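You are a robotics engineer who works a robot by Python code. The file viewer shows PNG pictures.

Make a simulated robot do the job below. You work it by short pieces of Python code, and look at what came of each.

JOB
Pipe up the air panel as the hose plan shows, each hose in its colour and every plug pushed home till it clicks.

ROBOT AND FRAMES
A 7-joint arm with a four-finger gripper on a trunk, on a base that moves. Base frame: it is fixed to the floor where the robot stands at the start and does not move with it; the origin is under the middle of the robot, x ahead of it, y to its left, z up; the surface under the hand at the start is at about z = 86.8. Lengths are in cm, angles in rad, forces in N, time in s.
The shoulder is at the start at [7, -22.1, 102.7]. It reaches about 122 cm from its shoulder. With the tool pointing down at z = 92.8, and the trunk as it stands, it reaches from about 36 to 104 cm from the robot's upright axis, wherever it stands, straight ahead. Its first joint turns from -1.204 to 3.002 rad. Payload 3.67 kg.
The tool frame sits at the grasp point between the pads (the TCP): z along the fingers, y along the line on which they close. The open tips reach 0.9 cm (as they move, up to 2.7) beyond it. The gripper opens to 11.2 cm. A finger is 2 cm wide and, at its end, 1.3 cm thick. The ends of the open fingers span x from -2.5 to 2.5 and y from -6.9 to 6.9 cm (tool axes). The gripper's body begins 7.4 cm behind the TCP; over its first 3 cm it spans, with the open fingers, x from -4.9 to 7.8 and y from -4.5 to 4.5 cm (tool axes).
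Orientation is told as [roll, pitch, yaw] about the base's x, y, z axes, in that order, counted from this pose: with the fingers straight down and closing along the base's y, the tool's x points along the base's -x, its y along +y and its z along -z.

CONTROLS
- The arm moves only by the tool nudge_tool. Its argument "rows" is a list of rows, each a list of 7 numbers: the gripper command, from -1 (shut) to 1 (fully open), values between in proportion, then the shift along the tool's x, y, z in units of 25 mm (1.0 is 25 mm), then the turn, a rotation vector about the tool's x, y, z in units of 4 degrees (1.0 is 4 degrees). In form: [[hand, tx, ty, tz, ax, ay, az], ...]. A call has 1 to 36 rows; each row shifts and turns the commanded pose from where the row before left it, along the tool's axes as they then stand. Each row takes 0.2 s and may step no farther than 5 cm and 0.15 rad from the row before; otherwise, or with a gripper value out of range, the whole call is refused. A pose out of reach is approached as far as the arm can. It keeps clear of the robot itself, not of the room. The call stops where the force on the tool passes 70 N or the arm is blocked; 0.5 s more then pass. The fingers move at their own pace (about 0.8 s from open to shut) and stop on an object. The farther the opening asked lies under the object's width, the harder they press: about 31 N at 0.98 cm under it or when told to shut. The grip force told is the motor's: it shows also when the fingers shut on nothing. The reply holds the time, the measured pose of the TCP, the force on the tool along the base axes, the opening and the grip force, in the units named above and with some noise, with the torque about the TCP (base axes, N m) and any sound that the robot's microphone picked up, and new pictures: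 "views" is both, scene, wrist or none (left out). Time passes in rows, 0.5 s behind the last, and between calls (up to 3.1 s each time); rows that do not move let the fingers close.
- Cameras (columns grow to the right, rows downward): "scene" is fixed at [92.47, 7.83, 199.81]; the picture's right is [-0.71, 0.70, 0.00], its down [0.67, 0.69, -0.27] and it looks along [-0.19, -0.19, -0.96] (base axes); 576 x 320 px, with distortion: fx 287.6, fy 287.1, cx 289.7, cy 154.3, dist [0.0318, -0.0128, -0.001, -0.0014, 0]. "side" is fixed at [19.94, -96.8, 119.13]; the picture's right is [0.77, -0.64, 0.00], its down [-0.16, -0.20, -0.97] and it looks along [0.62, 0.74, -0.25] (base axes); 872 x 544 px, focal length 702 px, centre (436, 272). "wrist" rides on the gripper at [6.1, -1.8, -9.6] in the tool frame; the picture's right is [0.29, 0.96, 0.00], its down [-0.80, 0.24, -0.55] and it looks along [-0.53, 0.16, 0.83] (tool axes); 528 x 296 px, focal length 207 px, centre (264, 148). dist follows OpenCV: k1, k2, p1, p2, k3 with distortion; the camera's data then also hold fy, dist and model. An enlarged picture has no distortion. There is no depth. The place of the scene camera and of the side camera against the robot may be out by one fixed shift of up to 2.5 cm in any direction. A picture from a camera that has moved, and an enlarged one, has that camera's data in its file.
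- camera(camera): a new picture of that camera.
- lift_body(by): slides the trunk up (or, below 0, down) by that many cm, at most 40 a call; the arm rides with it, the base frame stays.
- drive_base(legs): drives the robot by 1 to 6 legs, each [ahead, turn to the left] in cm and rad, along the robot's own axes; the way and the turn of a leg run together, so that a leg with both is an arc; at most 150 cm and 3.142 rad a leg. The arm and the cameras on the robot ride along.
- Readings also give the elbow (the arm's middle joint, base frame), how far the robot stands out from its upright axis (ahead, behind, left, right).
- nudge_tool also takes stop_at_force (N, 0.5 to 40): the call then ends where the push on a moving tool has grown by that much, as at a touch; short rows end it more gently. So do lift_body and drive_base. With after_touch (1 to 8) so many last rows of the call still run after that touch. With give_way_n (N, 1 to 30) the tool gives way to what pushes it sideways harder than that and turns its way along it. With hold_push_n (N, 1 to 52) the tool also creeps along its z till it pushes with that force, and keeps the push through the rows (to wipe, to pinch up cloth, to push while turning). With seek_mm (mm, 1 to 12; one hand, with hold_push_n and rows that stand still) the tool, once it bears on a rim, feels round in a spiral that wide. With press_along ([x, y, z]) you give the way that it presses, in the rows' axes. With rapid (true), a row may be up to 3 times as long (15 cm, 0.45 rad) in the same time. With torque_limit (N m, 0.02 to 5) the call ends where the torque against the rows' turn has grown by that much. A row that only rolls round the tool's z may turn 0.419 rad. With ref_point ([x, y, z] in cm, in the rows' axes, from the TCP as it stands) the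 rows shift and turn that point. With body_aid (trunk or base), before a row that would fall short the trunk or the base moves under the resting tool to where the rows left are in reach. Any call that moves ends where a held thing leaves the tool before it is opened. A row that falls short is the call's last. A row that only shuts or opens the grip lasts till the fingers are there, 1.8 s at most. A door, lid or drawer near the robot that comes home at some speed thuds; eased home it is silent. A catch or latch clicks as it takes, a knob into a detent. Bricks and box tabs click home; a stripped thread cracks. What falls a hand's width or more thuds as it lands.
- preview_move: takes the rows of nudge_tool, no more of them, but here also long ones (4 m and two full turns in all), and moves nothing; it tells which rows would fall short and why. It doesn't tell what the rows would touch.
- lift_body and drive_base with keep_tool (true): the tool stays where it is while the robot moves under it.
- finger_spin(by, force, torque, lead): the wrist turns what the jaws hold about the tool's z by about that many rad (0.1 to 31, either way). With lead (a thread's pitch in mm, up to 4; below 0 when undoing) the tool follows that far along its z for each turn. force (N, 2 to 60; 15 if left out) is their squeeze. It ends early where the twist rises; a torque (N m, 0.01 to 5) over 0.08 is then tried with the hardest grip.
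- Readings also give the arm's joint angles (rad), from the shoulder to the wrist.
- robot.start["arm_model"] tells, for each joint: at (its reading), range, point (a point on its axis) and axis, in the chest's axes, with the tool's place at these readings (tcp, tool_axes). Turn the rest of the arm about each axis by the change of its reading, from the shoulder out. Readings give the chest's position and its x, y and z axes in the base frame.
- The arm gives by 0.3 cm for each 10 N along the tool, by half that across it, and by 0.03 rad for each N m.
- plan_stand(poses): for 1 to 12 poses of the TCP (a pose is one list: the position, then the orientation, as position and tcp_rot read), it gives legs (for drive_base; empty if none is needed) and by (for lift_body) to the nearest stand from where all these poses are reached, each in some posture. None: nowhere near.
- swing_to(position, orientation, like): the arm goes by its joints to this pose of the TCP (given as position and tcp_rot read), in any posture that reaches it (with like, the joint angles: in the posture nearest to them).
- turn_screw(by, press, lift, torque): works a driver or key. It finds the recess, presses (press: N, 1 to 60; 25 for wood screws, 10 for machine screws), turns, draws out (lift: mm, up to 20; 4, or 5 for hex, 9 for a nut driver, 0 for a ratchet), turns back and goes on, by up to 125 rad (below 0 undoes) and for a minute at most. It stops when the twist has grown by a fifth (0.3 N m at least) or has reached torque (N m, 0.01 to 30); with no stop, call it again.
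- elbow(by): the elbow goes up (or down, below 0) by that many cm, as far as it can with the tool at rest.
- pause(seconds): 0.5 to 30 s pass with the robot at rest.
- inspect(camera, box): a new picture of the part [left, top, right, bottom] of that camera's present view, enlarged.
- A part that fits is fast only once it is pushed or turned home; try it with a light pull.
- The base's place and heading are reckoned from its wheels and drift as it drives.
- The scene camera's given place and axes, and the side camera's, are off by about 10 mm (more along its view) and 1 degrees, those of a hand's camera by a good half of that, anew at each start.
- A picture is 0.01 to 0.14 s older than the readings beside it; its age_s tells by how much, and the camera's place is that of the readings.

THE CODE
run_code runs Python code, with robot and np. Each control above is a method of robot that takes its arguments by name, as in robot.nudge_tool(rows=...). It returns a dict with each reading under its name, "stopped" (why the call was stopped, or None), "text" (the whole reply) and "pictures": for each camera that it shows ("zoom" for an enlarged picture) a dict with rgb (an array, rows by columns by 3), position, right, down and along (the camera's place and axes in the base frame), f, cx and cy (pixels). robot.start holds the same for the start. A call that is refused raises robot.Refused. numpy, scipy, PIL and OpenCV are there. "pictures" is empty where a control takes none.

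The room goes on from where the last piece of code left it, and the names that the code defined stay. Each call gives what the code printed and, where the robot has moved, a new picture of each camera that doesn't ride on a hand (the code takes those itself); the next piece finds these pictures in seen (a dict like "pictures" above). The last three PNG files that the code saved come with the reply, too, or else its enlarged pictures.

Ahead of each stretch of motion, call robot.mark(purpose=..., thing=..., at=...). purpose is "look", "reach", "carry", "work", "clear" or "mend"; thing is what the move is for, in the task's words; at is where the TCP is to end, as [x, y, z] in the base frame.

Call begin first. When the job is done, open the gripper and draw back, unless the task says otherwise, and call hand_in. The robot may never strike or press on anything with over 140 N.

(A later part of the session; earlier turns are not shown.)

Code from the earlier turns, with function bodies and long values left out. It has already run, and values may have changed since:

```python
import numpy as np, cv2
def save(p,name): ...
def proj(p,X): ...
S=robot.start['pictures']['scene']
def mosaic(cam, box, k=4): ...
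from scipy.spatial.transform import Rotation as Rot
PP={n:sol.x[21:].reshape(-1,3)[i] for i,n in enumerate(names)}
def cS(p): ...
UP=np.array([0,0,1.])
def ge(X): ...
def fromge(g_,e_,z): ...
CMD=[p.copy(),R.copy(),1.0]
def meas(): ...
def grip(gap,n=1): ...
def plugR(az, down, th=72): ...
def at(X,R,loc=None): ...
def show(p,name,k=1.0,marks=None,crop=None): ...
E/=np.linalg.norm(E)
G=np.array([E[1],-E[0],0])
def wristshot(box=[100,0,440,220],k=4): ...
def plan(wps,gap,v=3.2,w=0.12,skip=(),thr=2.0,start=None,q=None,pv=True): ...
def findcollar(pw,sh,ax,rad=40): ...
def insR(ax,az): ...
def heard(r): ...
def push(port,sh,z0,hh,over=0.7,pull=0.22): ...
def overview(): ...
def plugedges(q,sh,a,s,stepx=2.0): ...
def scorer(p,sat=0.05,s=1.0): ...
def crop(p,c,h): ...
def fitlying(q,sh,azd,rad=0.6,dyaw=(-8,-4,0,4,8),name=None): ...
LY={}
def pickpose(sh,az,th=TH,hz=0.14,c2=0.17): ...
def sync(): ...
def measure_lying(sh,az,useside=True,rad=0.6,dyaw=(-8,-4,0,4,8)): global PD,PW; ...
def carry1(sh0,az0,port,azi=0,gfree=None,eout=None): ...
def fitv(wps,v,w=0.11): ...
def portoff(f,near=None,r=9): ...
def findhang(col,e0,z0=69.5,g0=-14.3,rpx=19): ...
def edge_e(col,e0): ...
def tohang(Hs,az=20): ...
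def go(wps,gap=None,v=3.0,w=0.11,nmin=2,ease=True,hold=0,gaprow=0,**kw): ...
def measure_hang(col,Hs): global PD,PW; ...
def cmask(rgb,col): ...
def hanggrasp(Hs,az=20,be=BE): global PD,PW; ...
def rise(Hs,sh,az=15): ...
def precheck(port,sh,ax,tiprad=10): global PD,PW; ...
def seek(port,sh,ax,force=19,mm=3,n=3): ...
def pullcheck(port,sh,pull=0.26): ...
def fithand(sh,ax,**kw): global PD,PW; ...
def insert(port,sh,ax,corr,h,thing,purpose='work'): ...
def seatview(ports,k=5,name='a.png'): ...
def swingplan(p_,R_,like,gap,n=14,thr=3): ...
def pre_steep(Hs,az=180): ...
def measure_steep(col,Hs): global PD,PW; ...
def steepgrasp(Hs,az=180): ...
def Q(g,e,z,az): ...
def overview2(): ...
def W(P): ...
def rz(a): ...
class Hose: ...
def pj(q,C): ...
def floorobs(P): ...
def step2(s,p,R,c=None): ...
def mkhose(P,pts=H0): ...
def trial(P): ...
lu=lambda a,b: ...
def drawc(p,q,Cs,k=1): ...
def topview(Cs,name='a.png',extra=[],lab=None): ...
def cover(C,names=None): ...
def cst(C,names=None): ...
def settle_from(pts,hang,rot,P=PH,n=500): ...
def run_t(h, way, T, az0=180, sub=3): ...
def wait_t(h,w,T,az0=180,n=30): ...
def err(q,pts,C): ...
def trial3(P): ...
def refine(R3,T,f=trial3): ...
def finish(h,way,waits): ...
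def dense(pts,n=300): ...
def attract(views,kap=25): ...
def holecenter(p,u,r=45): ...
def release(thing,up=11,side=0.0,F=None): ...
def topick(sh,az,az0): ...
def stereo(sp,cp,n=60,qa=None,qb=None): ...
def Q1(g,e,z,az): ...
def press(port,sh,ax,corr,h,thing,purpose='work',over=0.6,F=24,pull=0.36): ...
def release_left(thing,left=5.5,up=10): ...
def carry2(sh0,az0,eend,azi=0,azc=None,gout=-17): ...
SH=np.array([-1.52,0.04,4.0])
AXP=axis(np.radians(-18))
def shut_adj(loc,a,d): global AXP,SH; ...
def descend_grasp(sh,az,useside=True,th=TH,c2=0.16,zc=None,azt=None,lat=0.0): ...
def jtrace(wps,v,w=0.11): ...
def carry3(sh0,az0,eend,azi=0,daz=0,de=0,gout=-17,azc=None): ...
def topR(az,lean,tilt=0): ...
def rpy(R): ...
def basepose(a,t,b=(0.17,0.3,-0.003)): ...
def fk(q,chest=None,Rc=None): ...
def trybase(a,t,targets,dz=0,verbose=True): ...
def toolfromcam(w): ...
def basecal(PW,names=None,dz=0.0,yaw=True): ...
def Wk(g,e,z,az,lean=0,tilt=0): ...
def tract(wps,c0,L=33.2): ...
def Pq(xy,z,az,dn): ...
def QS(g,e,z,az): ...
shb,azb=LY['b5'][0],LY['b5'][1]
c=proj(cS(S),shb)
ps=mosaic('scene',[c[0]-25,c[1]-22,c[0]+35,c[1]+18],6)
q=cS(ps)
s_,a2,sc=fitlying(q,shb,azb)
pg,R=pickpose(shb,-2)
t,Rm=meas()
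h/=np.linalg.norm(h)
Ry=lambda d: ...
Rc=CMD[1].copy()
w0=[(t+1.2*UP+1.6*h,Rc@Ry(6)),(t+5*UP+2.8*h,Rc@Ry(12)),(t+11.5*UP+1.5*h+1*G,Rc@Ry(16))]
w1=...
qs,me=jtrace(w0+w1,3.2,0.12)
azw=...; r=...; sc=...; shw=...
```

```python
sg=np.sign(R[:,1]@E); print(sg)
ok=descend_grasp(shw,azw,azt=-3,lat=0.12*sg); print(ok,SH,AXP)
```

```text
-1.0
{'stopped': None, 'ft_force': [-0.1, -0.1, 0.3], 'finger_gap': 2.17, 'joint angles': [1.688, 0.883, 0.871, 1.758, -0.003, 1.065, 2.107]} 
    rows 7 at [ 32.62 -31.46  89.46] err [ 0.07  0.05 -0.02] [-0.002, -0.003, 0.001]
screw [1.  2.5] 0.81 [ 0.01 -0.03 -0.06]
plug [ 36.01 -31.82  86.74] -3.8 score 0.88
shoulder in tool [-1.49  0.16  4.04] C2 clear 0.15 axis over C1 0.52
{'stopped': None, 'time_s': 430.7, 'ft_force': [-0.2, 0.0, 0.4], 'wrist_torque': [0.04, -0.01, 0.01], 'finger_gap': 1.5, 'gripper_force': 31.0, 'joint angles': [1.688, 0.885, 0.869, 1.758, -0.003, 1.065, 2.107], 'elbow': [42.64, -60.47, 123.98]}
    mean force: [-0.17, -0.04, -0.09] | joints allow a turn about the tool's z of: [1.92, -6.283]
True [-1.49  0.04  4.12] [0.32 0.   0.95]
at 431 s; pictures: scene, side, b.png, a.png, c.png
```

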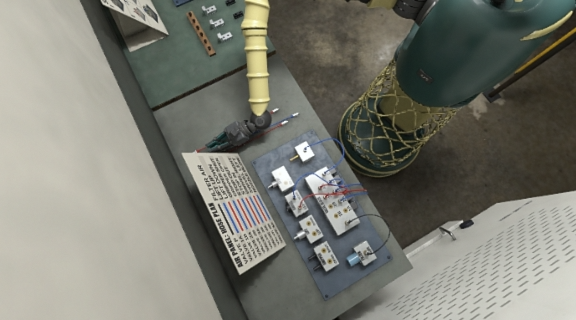

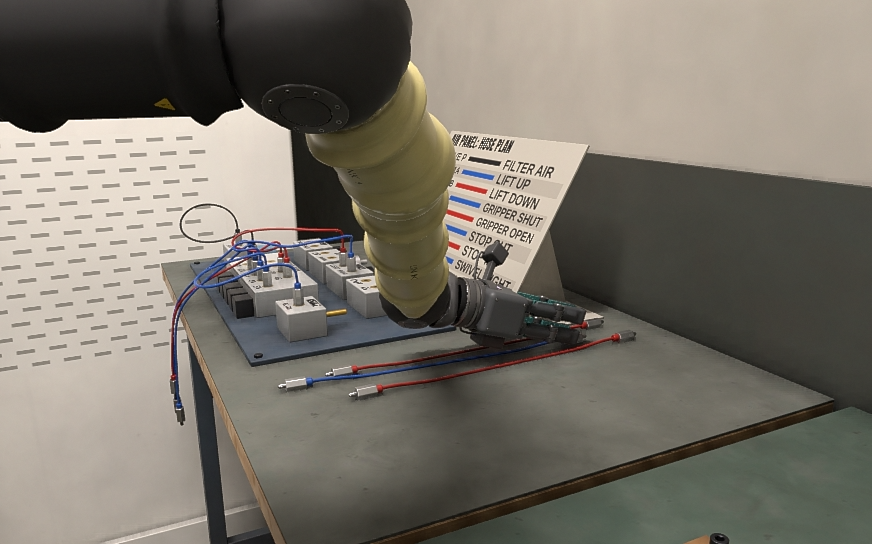

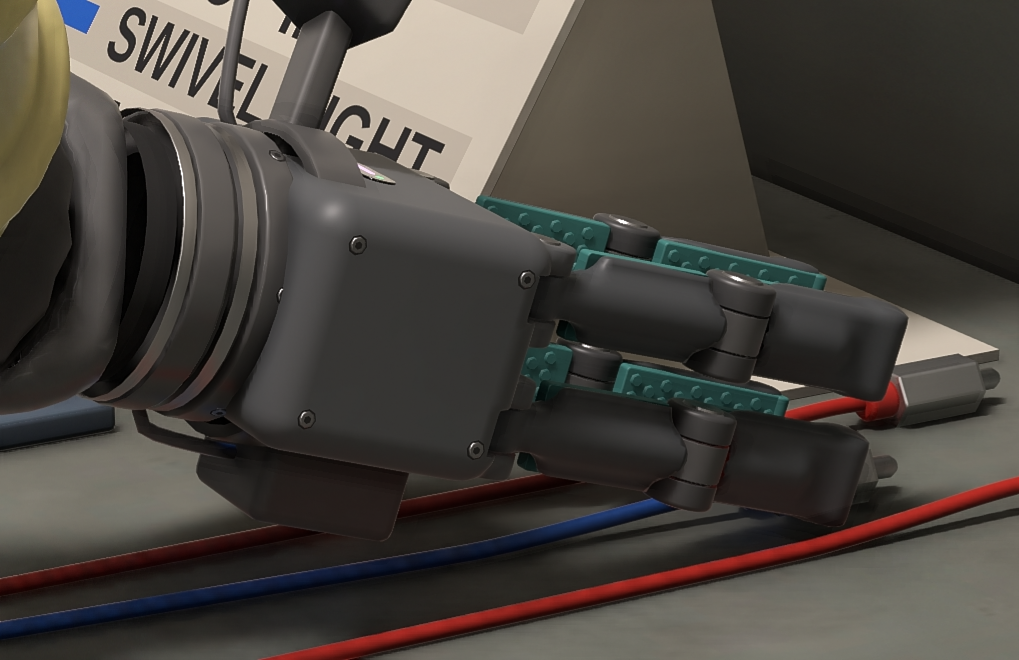

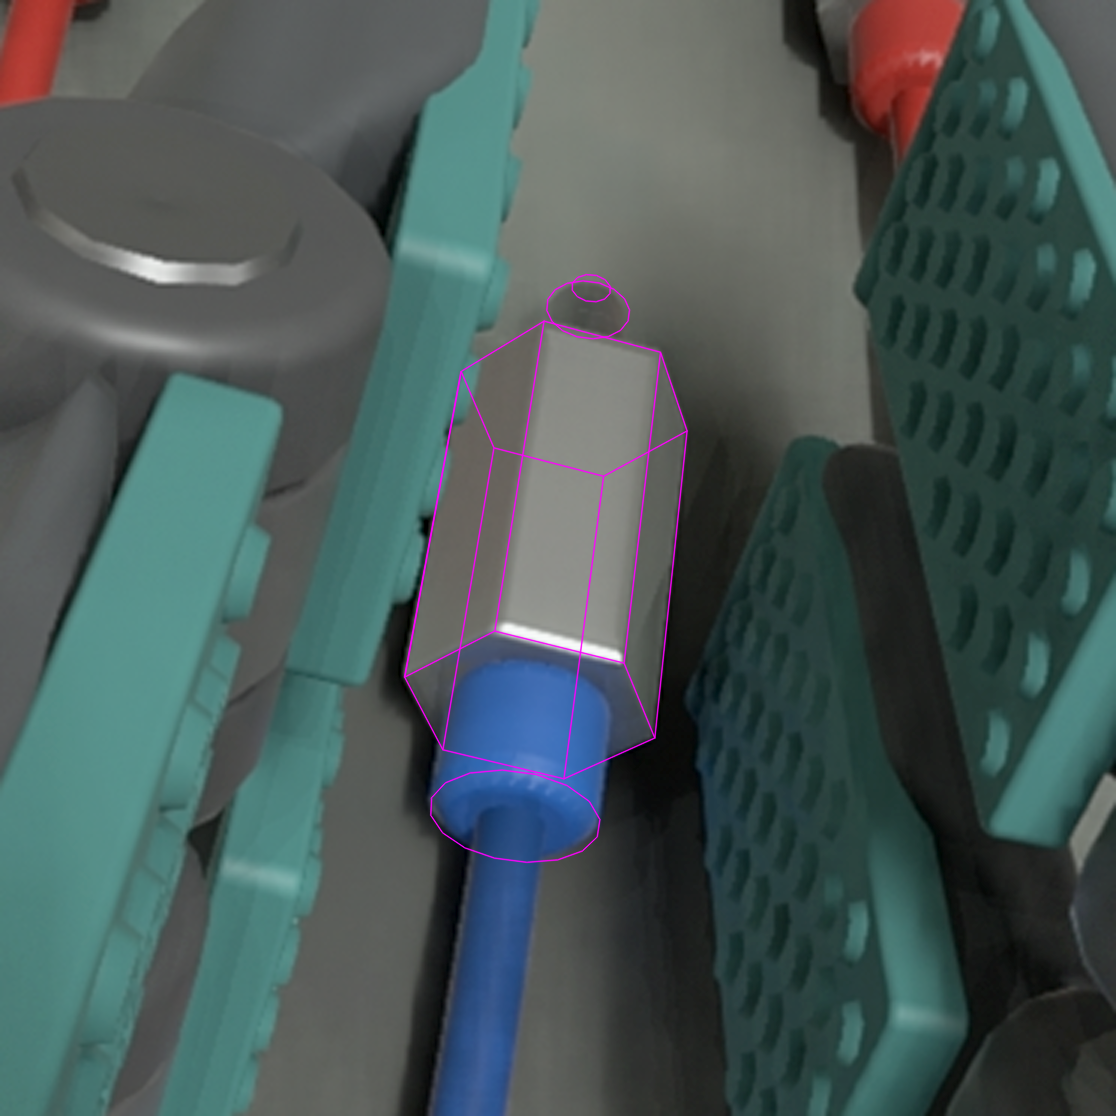

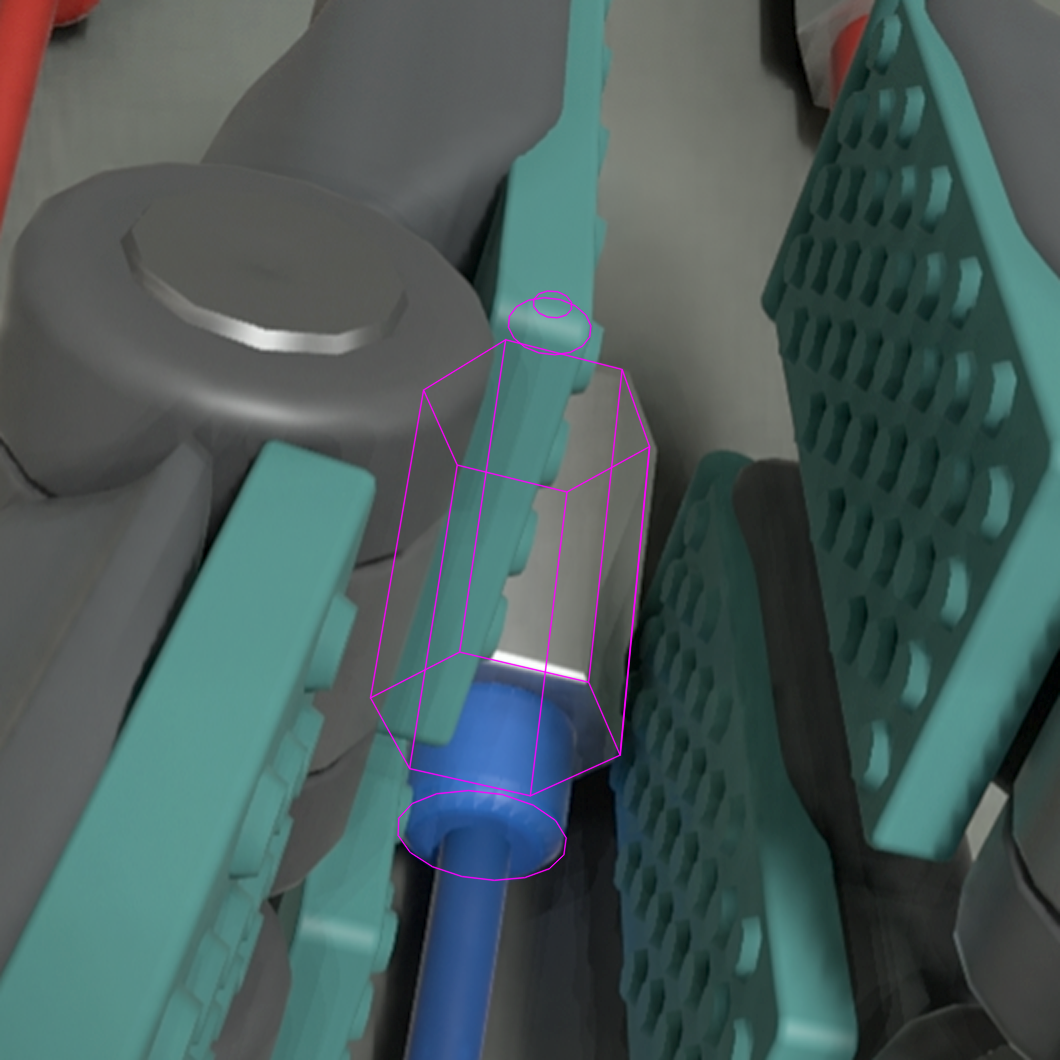

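```python
wc=carry3(shw,-3.5,17.5,0,0,0)
pe,q1=plan(wc,1.5,v=3.3,thr=3); qs,me=jtrace(wc,3.3); print(qs[::4])
if me<0.2 and np.abs(np.diff(qs,axis=0)).max()<0.3:
    robot.mark(purpose='carry',thing='blue hose to VALVE 1A',at=wc[-1][0].tolist())
    r=go(wc,v=fitv(wc,3.1))
    SH1,AX1=fithand(SH,AXP)
    a_=mosaic('side',[100,100,400,430],4); save(a_,'a.png')
```

```text
35 rows; end q [2.06 0.15 1.14 1.7  2.38 1.21 1.49] margin 0.35 j 4 err 0.0 step 0.16 min|q6| 1.02 elb [ 54. -26. 145.]
   near: {('finger', 'table'): (1.37, 0), ('knuckle', 'table'): (2.55, 0), ('knuckle', 'sign'): (2.57, 0), ('box', 'table'): (2.62, 0)}
    every row is in reach
[[1.71 0.89 0.87 1.78 0.02 1.07 2.09]
 [1.99 0.97 0.86 1.92 0.51 1.02 1.75]
 [2.25 0.99 0.88 1.96 1.16 1.12 1.37]
 [2.41 1.   0.96 1.96 1.67 1.38 1.16]
 [2.48 1.01 1.02 2.05 2.01 1.57 1.18]
 [2.45 0.9  1.07 2.16 2.25 1.52 1.31]
 [2.32 0.67 1.1  2.13 2.33 1.36 1.42]
 [2.21 0.42 1.13 2.02 2.37 1.23 1.51]
 [2.09 0.2  1.14 1.78 2.38 1.2  1.51]]
{'stopped': None, 'ft_force': [0.3, 0.7, -0.4], 'finger_gap': 1.5, 'joint angles': [2.039, 0.147, 1.161, 1.689, 2.349, 1.223, 1.508]} 
    rows 36 at [-11.66  17.98 108.23] err [ 0.25  0.39 -0.24] [-0.003, -0.004, -0.005]
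in hand [-1.55  0.01  4.17] angle -18.7 screw [8.5 0.5] [0.8  1.   0.71] cost 0.29
at 444 s; pictures: scene, side, c.png, a.png
```

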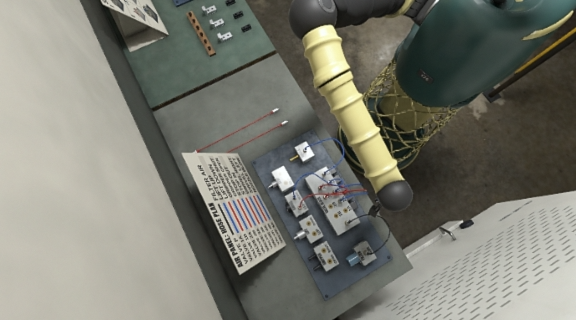

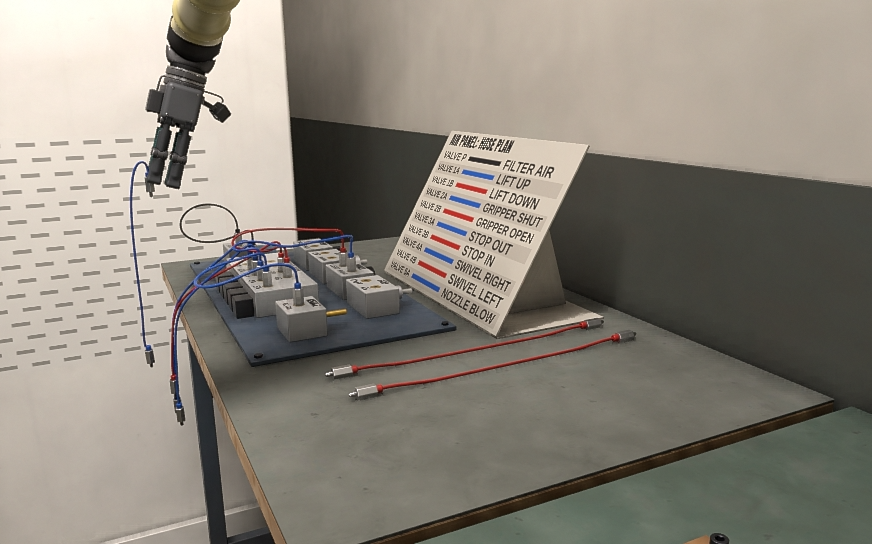

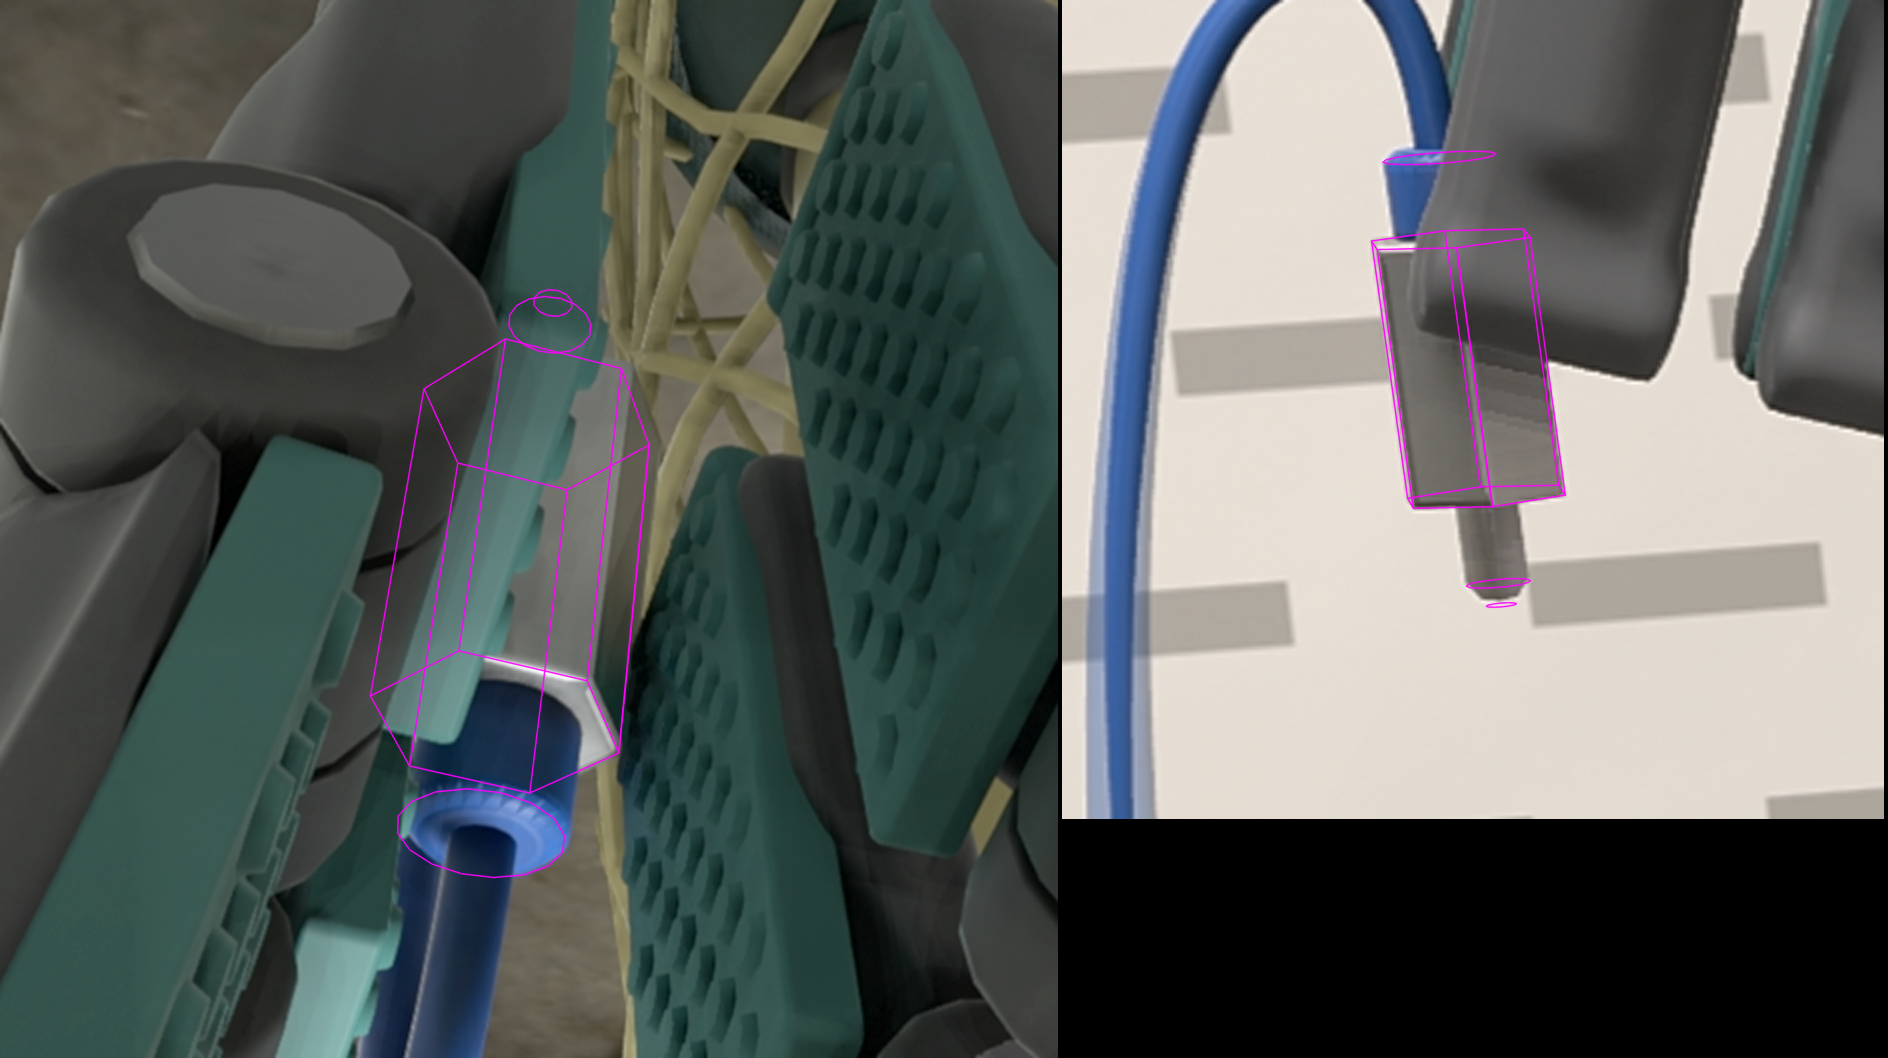

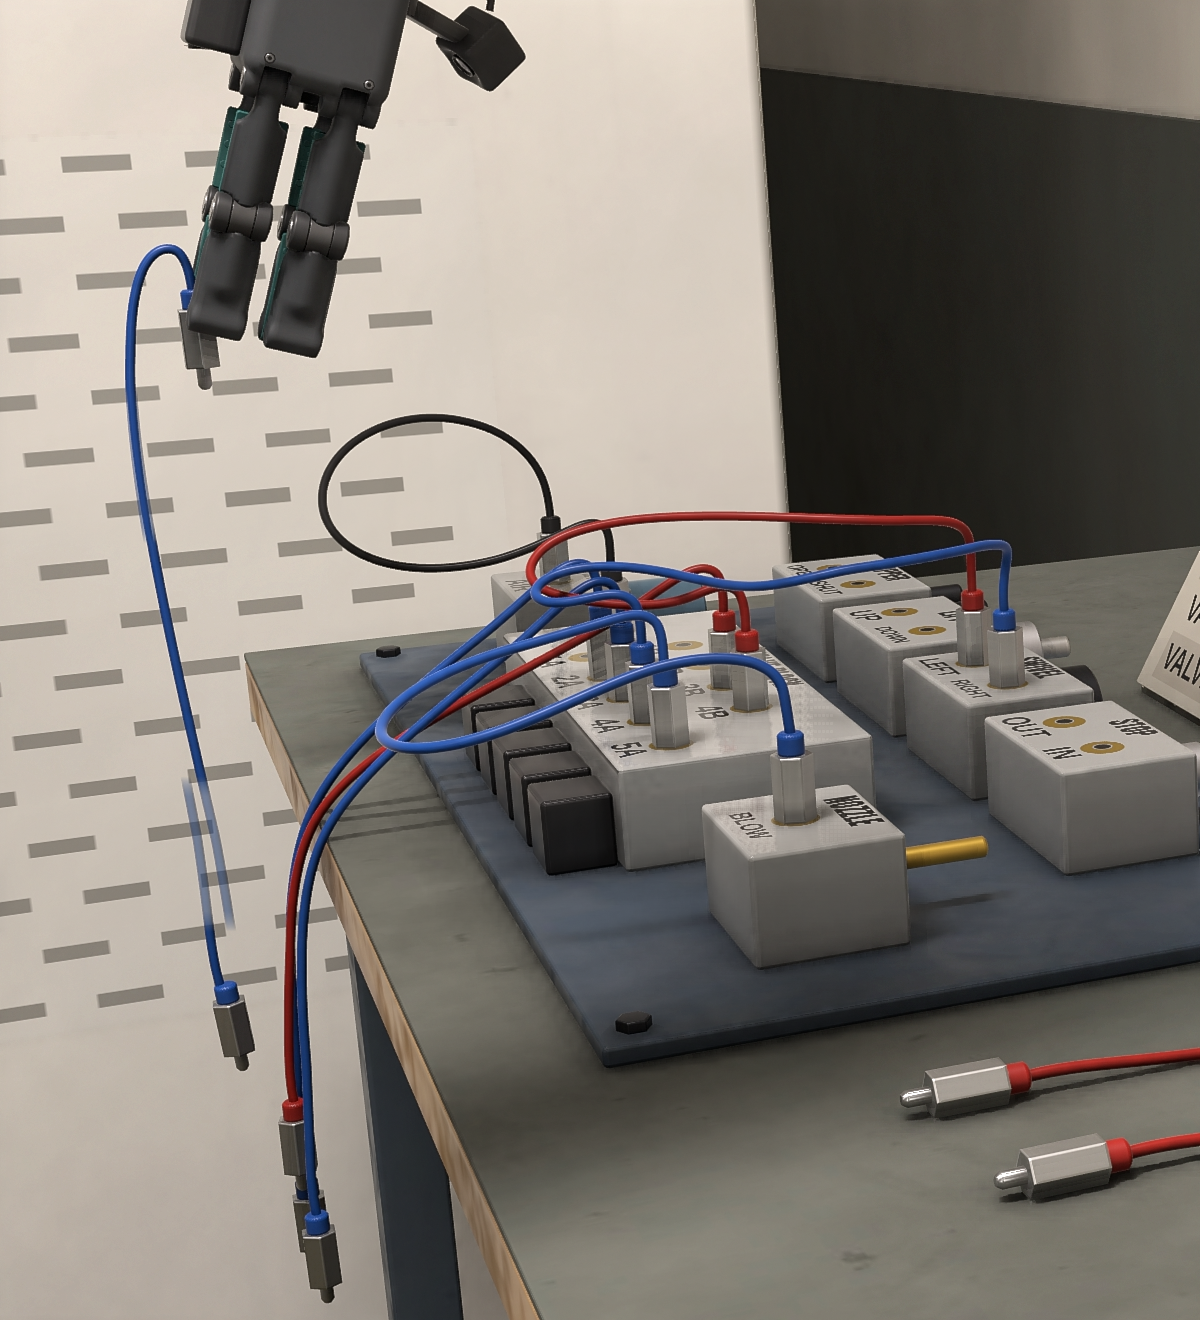

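```python
sync(); az=-2
wi=[Q1(-8,17.6,102,az),Q1(-1.8,16.4,96.6,az),at(PP['1A']+[0,0,2.0],insR(AX1,az),SH1)]
plan(wi,1.5,v=2.0,thr=2.0)
robot.mark(purpose='carry',thing='blue hose to VALVE 1A',at=wi[-1][0].tolist())
r=go(wi,v=2.0)
corr,hh,cw=precheck('1A',SH1,AX1)
```

```text
12 rows; end q [1.84 0.16 1.06 1.41 2.28 1.25 1.28] margin 0.51 j 5 err 0.0 step 0.03 min|q6| 1.23 elb [ 58. -27. 135.]
   near: {('finger', 'plugP'): (1.37, 10), ('finger', 'plug2A'): (1.22, 11)}
    every row is in reach
{'stopped': None, 'ft_force': [-0.6, 0.2, -0.7], 'finger_gap': 1.5, 'joint angles': [1.841, 0.159, 1.065, 1.414, 2.276, 1.253, 1.272]} 
    rows 12 at [ 2.67 15.8  96.39] err [-0.15 -0.07 -0.11] [0.005, 0.004, 0.007]
ports seen {'2B': [-0.13, 0.26], '1B': [-0.12, 0.26]}
wrist: tip-port [-0.05 -0.33] tilt [-0.2   0.26] screw [9. 1.] 0.77
side: lateral 0.02 (wrist says 0.09 ) n [ 0.91 -0.41] shoulder height 1.78 (arm says 1.89 ) score 0.65
correction [0.09 0.31]
at 451 s; pictures: scene, side, b.png, a.png
```

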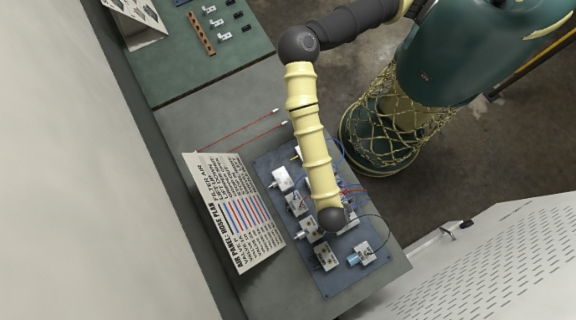

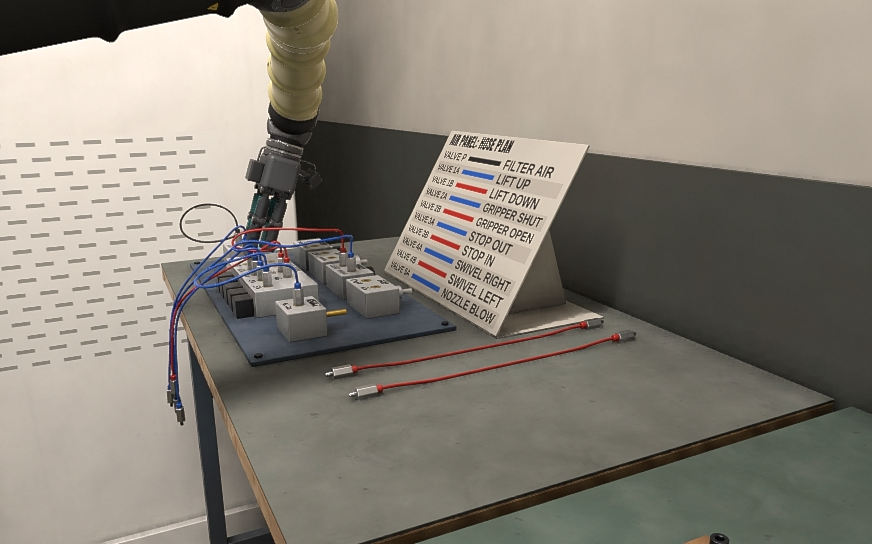

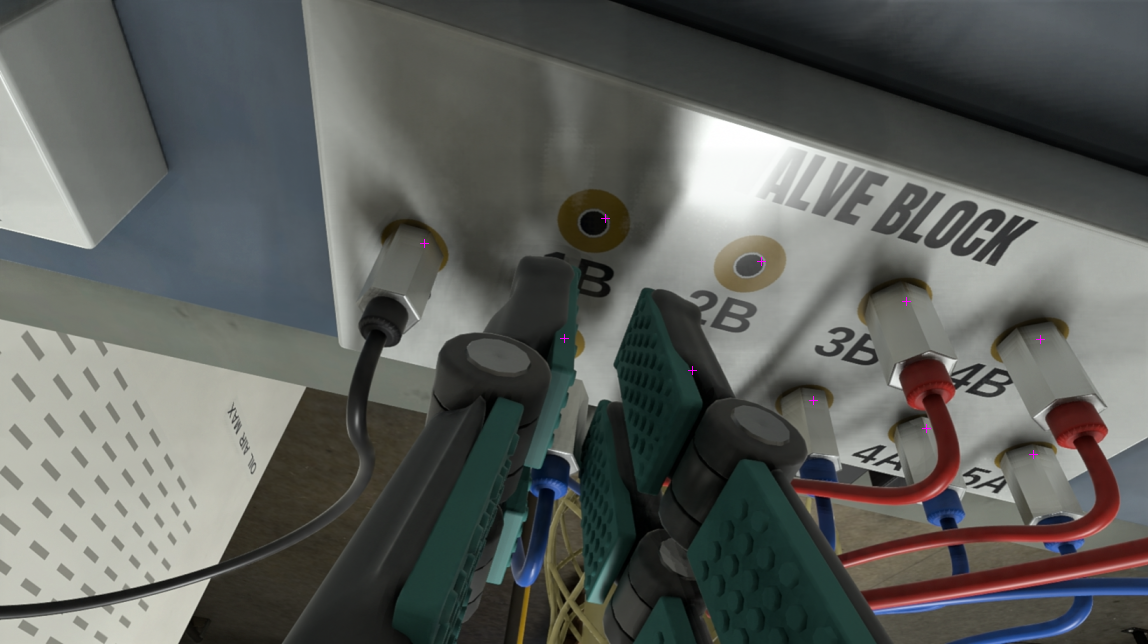

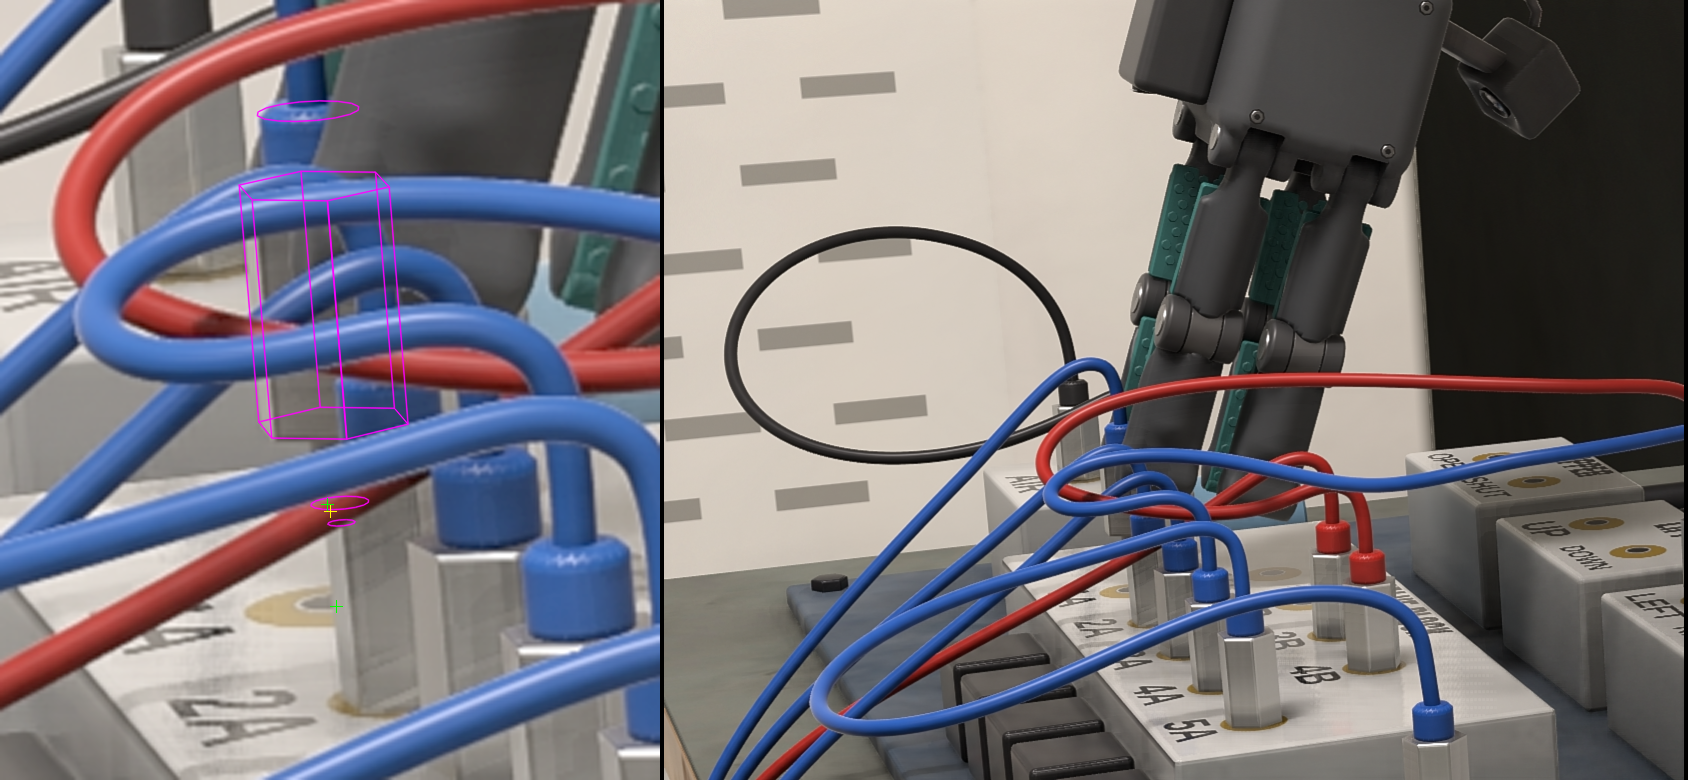

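```python
ok=press('1A',SH1,AX1,cw,1.88,'blue hose plug into VALVE 1A'); print(ok)
PW=wristshot([130,40,420,230],4); save(PW,'b.png'); b_=mosaic('scene',[300,150,420,270],6); save(b_,'a.png')
```

```text
{'stopped': None, 'ft_force': [-0.4, 0.0, 11.4], 'finger_gap': 1.5} heard: snap shoulder [-0.11  0.3  -0.01] tilt [-0.7  0.4]
{'stopped': None, 'ft_force': [-1.5, 0.7, -4.1], 'finger_gap': 1.5, 'joint angles': [1.822, 0.148, 1.056, 1.405, 2.265, 1.236, 1.271]} 
    rows 4 at [ 2.71 16.19 94.49] err [-0.07 -0.03 -0.28] [0.003, 0.003, 0.008]
pull [-1.27, 1.08, -3.78] rose by 0.04 
True
at 454 s; pictures: scene, side, b.png, a.png
```

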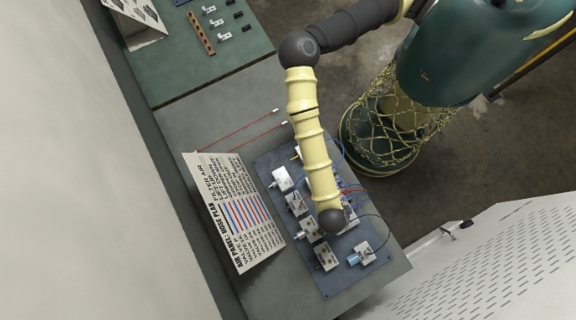

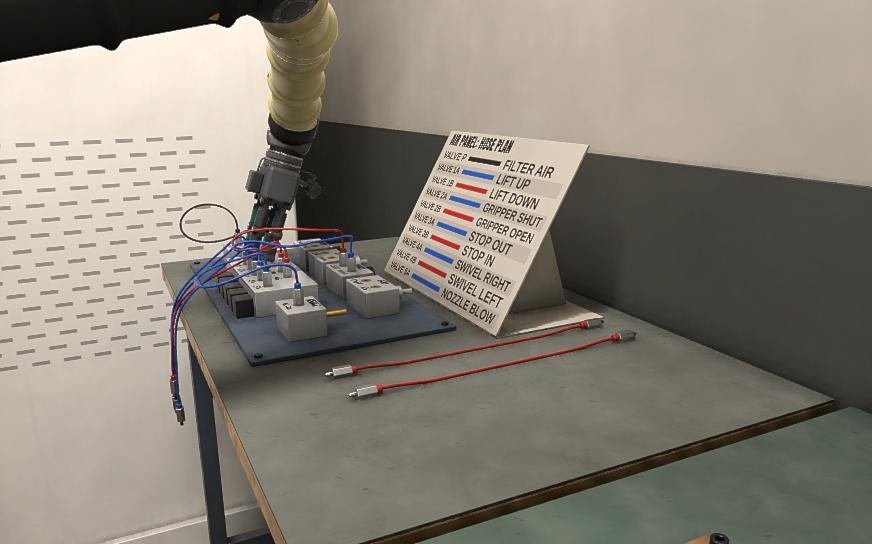

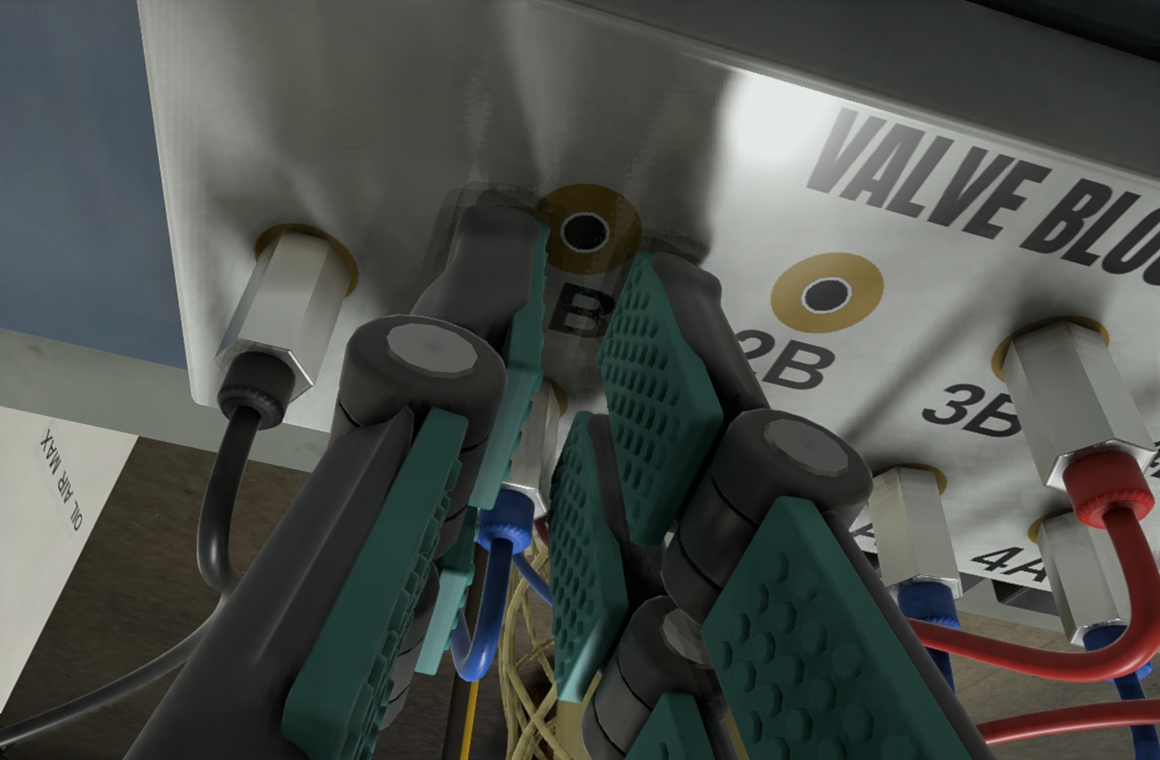

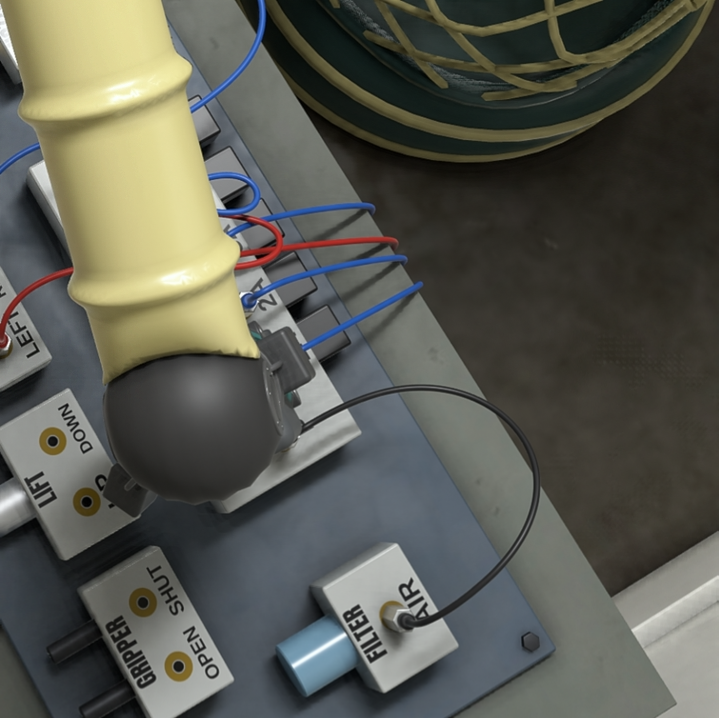

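```python
shr,azr=LY['r2']; pg,R=pickpose(shr,azr); s=ge(shr)
t,Rm=meas(); h=Rm[:,0].copy(); h[2]=0; h/=np.linalg.norm(h); Rc=CMD[1].copy()
w0=[(t+2.3*UP+1.3*h,Rc),(t+6*UP+3*h,Rc)]
w1=[at(fromge(6,12,104),plugR(-2,84)),at(fromge(14,-12,106),plugR(-1,60)),at(fromge(s[0]-14,s[1]+1.5,99),plugR(azr,26)),(pg+[0,0,4.5]-1.5*G,R),(pg+[0,0,1.6],R)]
pe,q1=plan(w0+w1,2.4,v=3.0,thr=3); qs,me=jtrace(w0+w1,3.0,0.12); print(qs[::4])
if me<0.2 and np.abs(np.diff(qs,axis=0)).max()<0.3:
    robot.mark(purpose='clear',thing='blue hose plug in VALVE 1A',at=w0[-1][0].tolist())
    grip(2.2); sync()
    robot.mark(purpose='reach',thing='red hose plug',at=pg.tolist())
    r=go(w0+w1,gap=2.3,v=fitv(w0+w1,2.9,0.12),w=0.12,gaprow=8)
    shw,azw,sc=measure_lying(shr,azr)
```

```text
30 rows; end q [ 1.75  0.85  0.79  1.6  -0.    0.87  2.15] margin 0.55 j 2 err 0.0 step 0.18 min|q6| 0.84 elb [ 44. -59. 126.]
   near: {('finger', 'vb'): (1.26, 0), ('finger', 'plug2A'): (1.02, 0), ('finger', 'plugP'): (0.64, 0), ('finger', 'plug1A'): (0.13, 0), ('finger', 'table'): (1.72, 29), ('knuckle', 'table'): (2.91, 29), ('box', 'table'): (2.98, 29)}
    every row is in reach
[[1.83 0.15 1.06 1.39 2.27 1.25 1.27]
 [1.95 0.19 1.09 1.37 2.28 1.35 1.24]
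 [2.07 0.34 1.02 1.56 2.14 1.27 1.26]
 [2.19 0.54 0.91 1.75 1.93 1.17 1.27]
 [2.28 0.72 0.78 1.9  1.61 1.05 1.33]
 [2.28 0.87 0.64 1.93 1.15 0.9  1.46]
 [2.08 0.93 0.67 1.85 0.53 0.84 1.79]
 [1.77 0.86 0.79 1.62 0.01 0.87 2.14]]
{'stopped': None, 'time_s': 455.2, 'ft_force': [-0.7, 0.1, -0.7], 'wrist_torque': [-0.03, 0.0, 0.0], 'finger_gap': 2.18, 'gripper_force': 0.0, 'joint angles': [1.82, 0.148, 1.056, 1.403, 2.267, 1.237, 1.269], 'elbow': [58.47, -26.49, 133.38]}
    mean force: [-0.53, 0.1, 0.01] | joints allow a turn about the tool's z of: [2.094, -4.363]
{'stopped': None, 'ft_force': [0.4, 0.4, 0.6], 'finger_gap': 2.27, 'joint angles': [1.758, 0.855, 0.792, 1.606, 0.01, 0.873, 2.142]} 
    rows 31 at [ 39.   -34.7   91.42] err [-0.3  -0.06  0.45] [-0.0, 0.003, -0.002]
screw [5. 6.] 0.75 [ 0.06 -0.1  -0.13]
plug [ 42.72 -34.41  86.73] 1.0 score 0.68
at 462 s; pictures: scene, side, b.png, a.png
```

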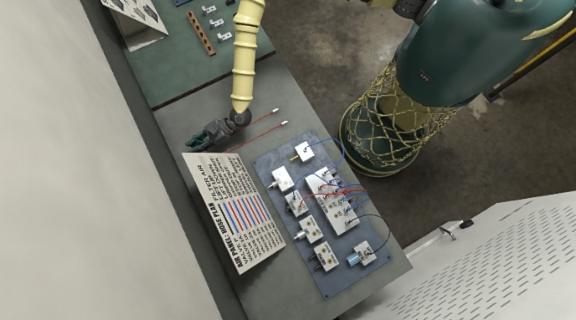

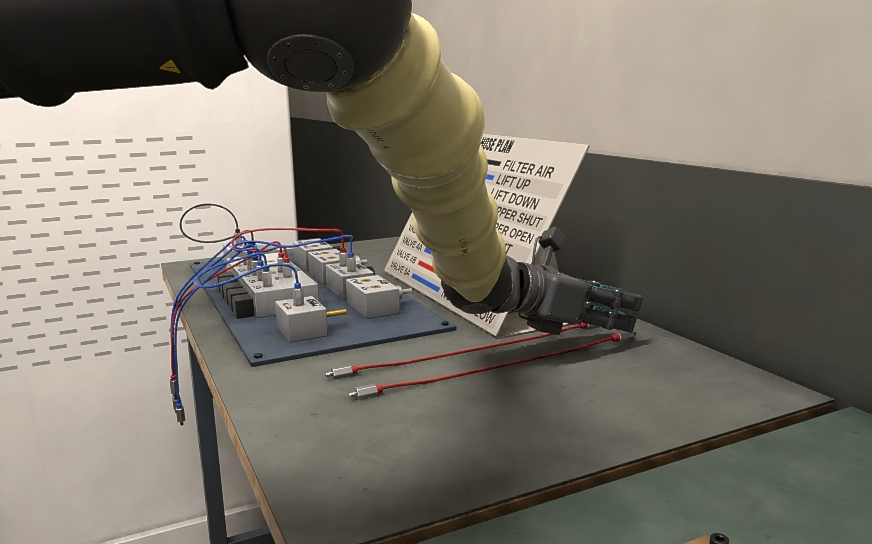

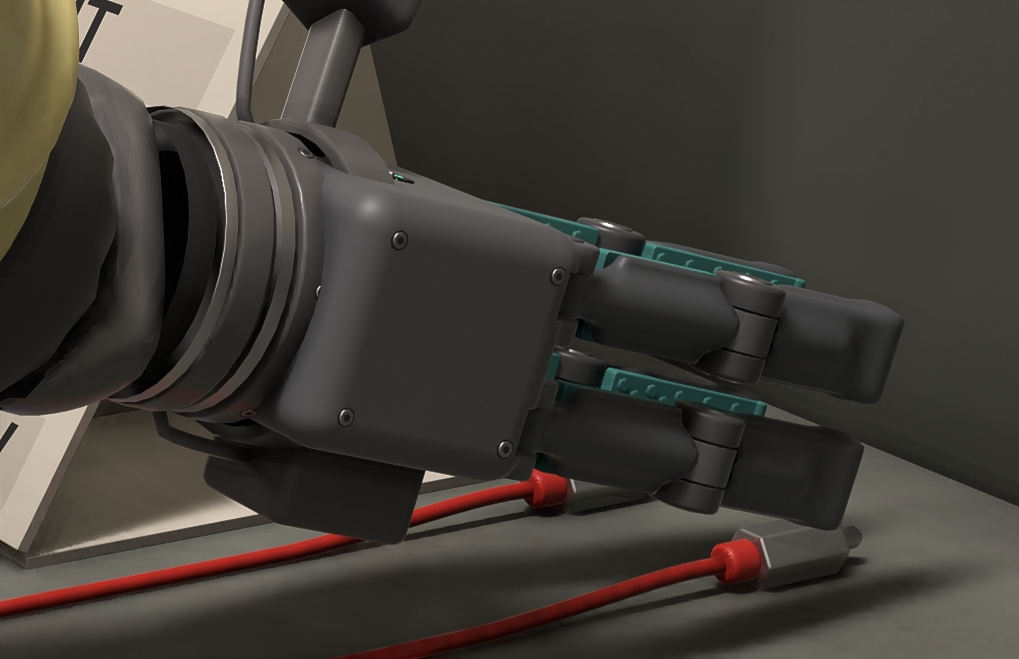

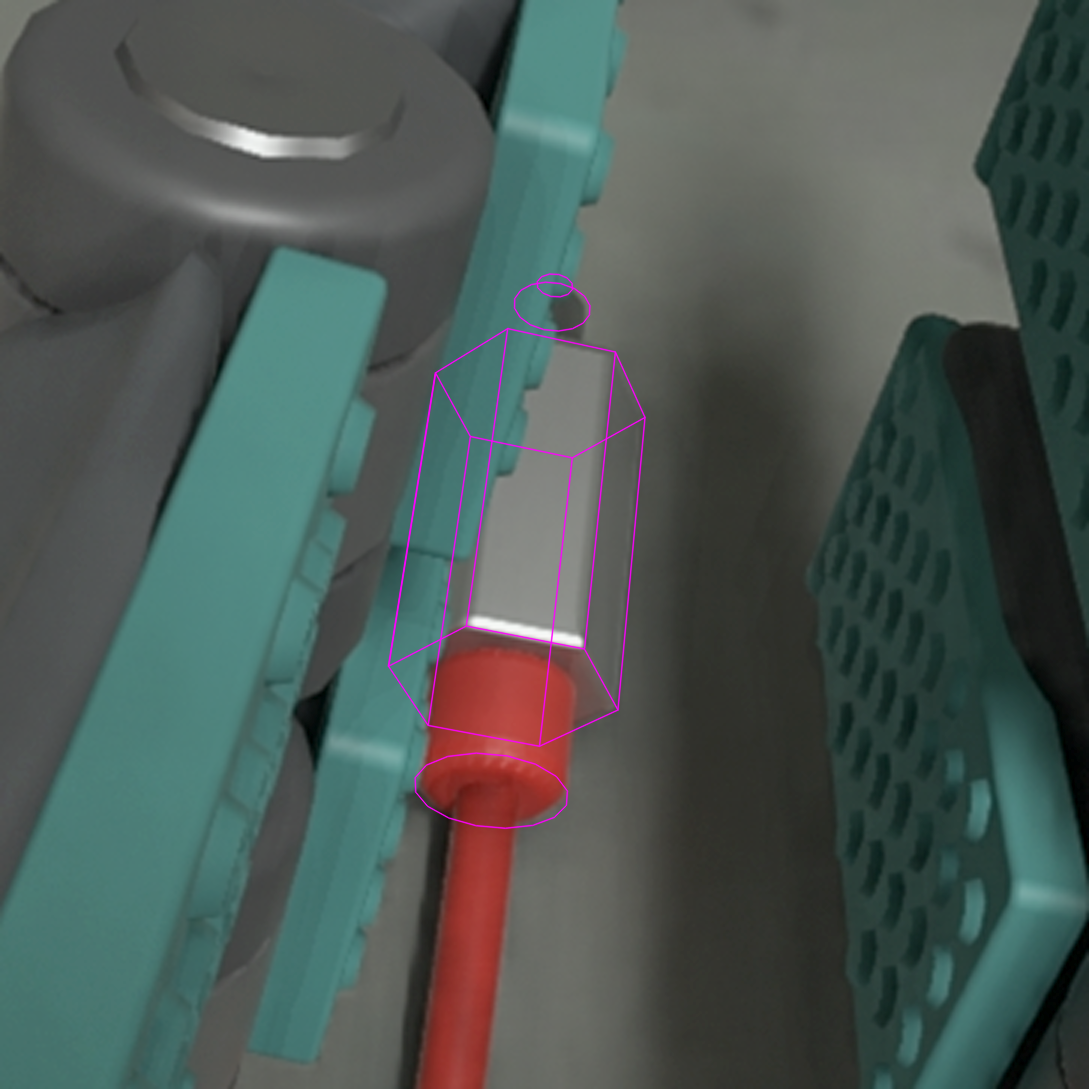

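```python
PWr3=mosaic('wrist',[0,0,300,296],3); save(PWr3,'b.png')
PW=wristshot([170,60,350,230],4)
ok=descend_grasp(shw,0.3); print(ok,SH,AXP); save(PWr3,'b.png')
```

```text
{'stopped': None, 'ft_force': [-0.4, 0.2, -0.2], 'finger_gap': 2.27, 'joint angles': [1.723, 0.843, 0.799, 1.581, -0.033, 0.864, 2.169]} 
    rows 6 at [ 39.41 -34.11  89.53] err [ 0.23  0.19 -0.04] [-0.004, -0.001, -0.002]
screw [4.5 4.5] 0.8 [ 0.06 -0.09 -0.1 ]
plug [ 42.83 -34.2   86.74] 0.3 score 0.78
shoulder in tool [-1.53  0.01  4.  ] C2 clear 0.1 axis over C1 0.5
{'stopped': None, 'time_s': 464.6, 'ft_force': [-0.7, 0.4, 2.3], 'wrist_torque': [-0.08, -0.03, -0.04], 'finger_gap': 1.5, 'gripper_force': 30.5, 'joint angles': [1.723, 0.845, 0.799, 1.581, -0.037, 0.859, 2.169], 'elbow': [43.65, -59.63, 125.16]}
    mean force: [-0.2, 0.19, 0.19] | joints allow a turn about the tool's z of: [1.92, -6.283]
True [-1.53  0.04  4.08] [0.32 0.   0.95]
at 465 s; pictures: scene, side, a.png, c.png, b.png
```

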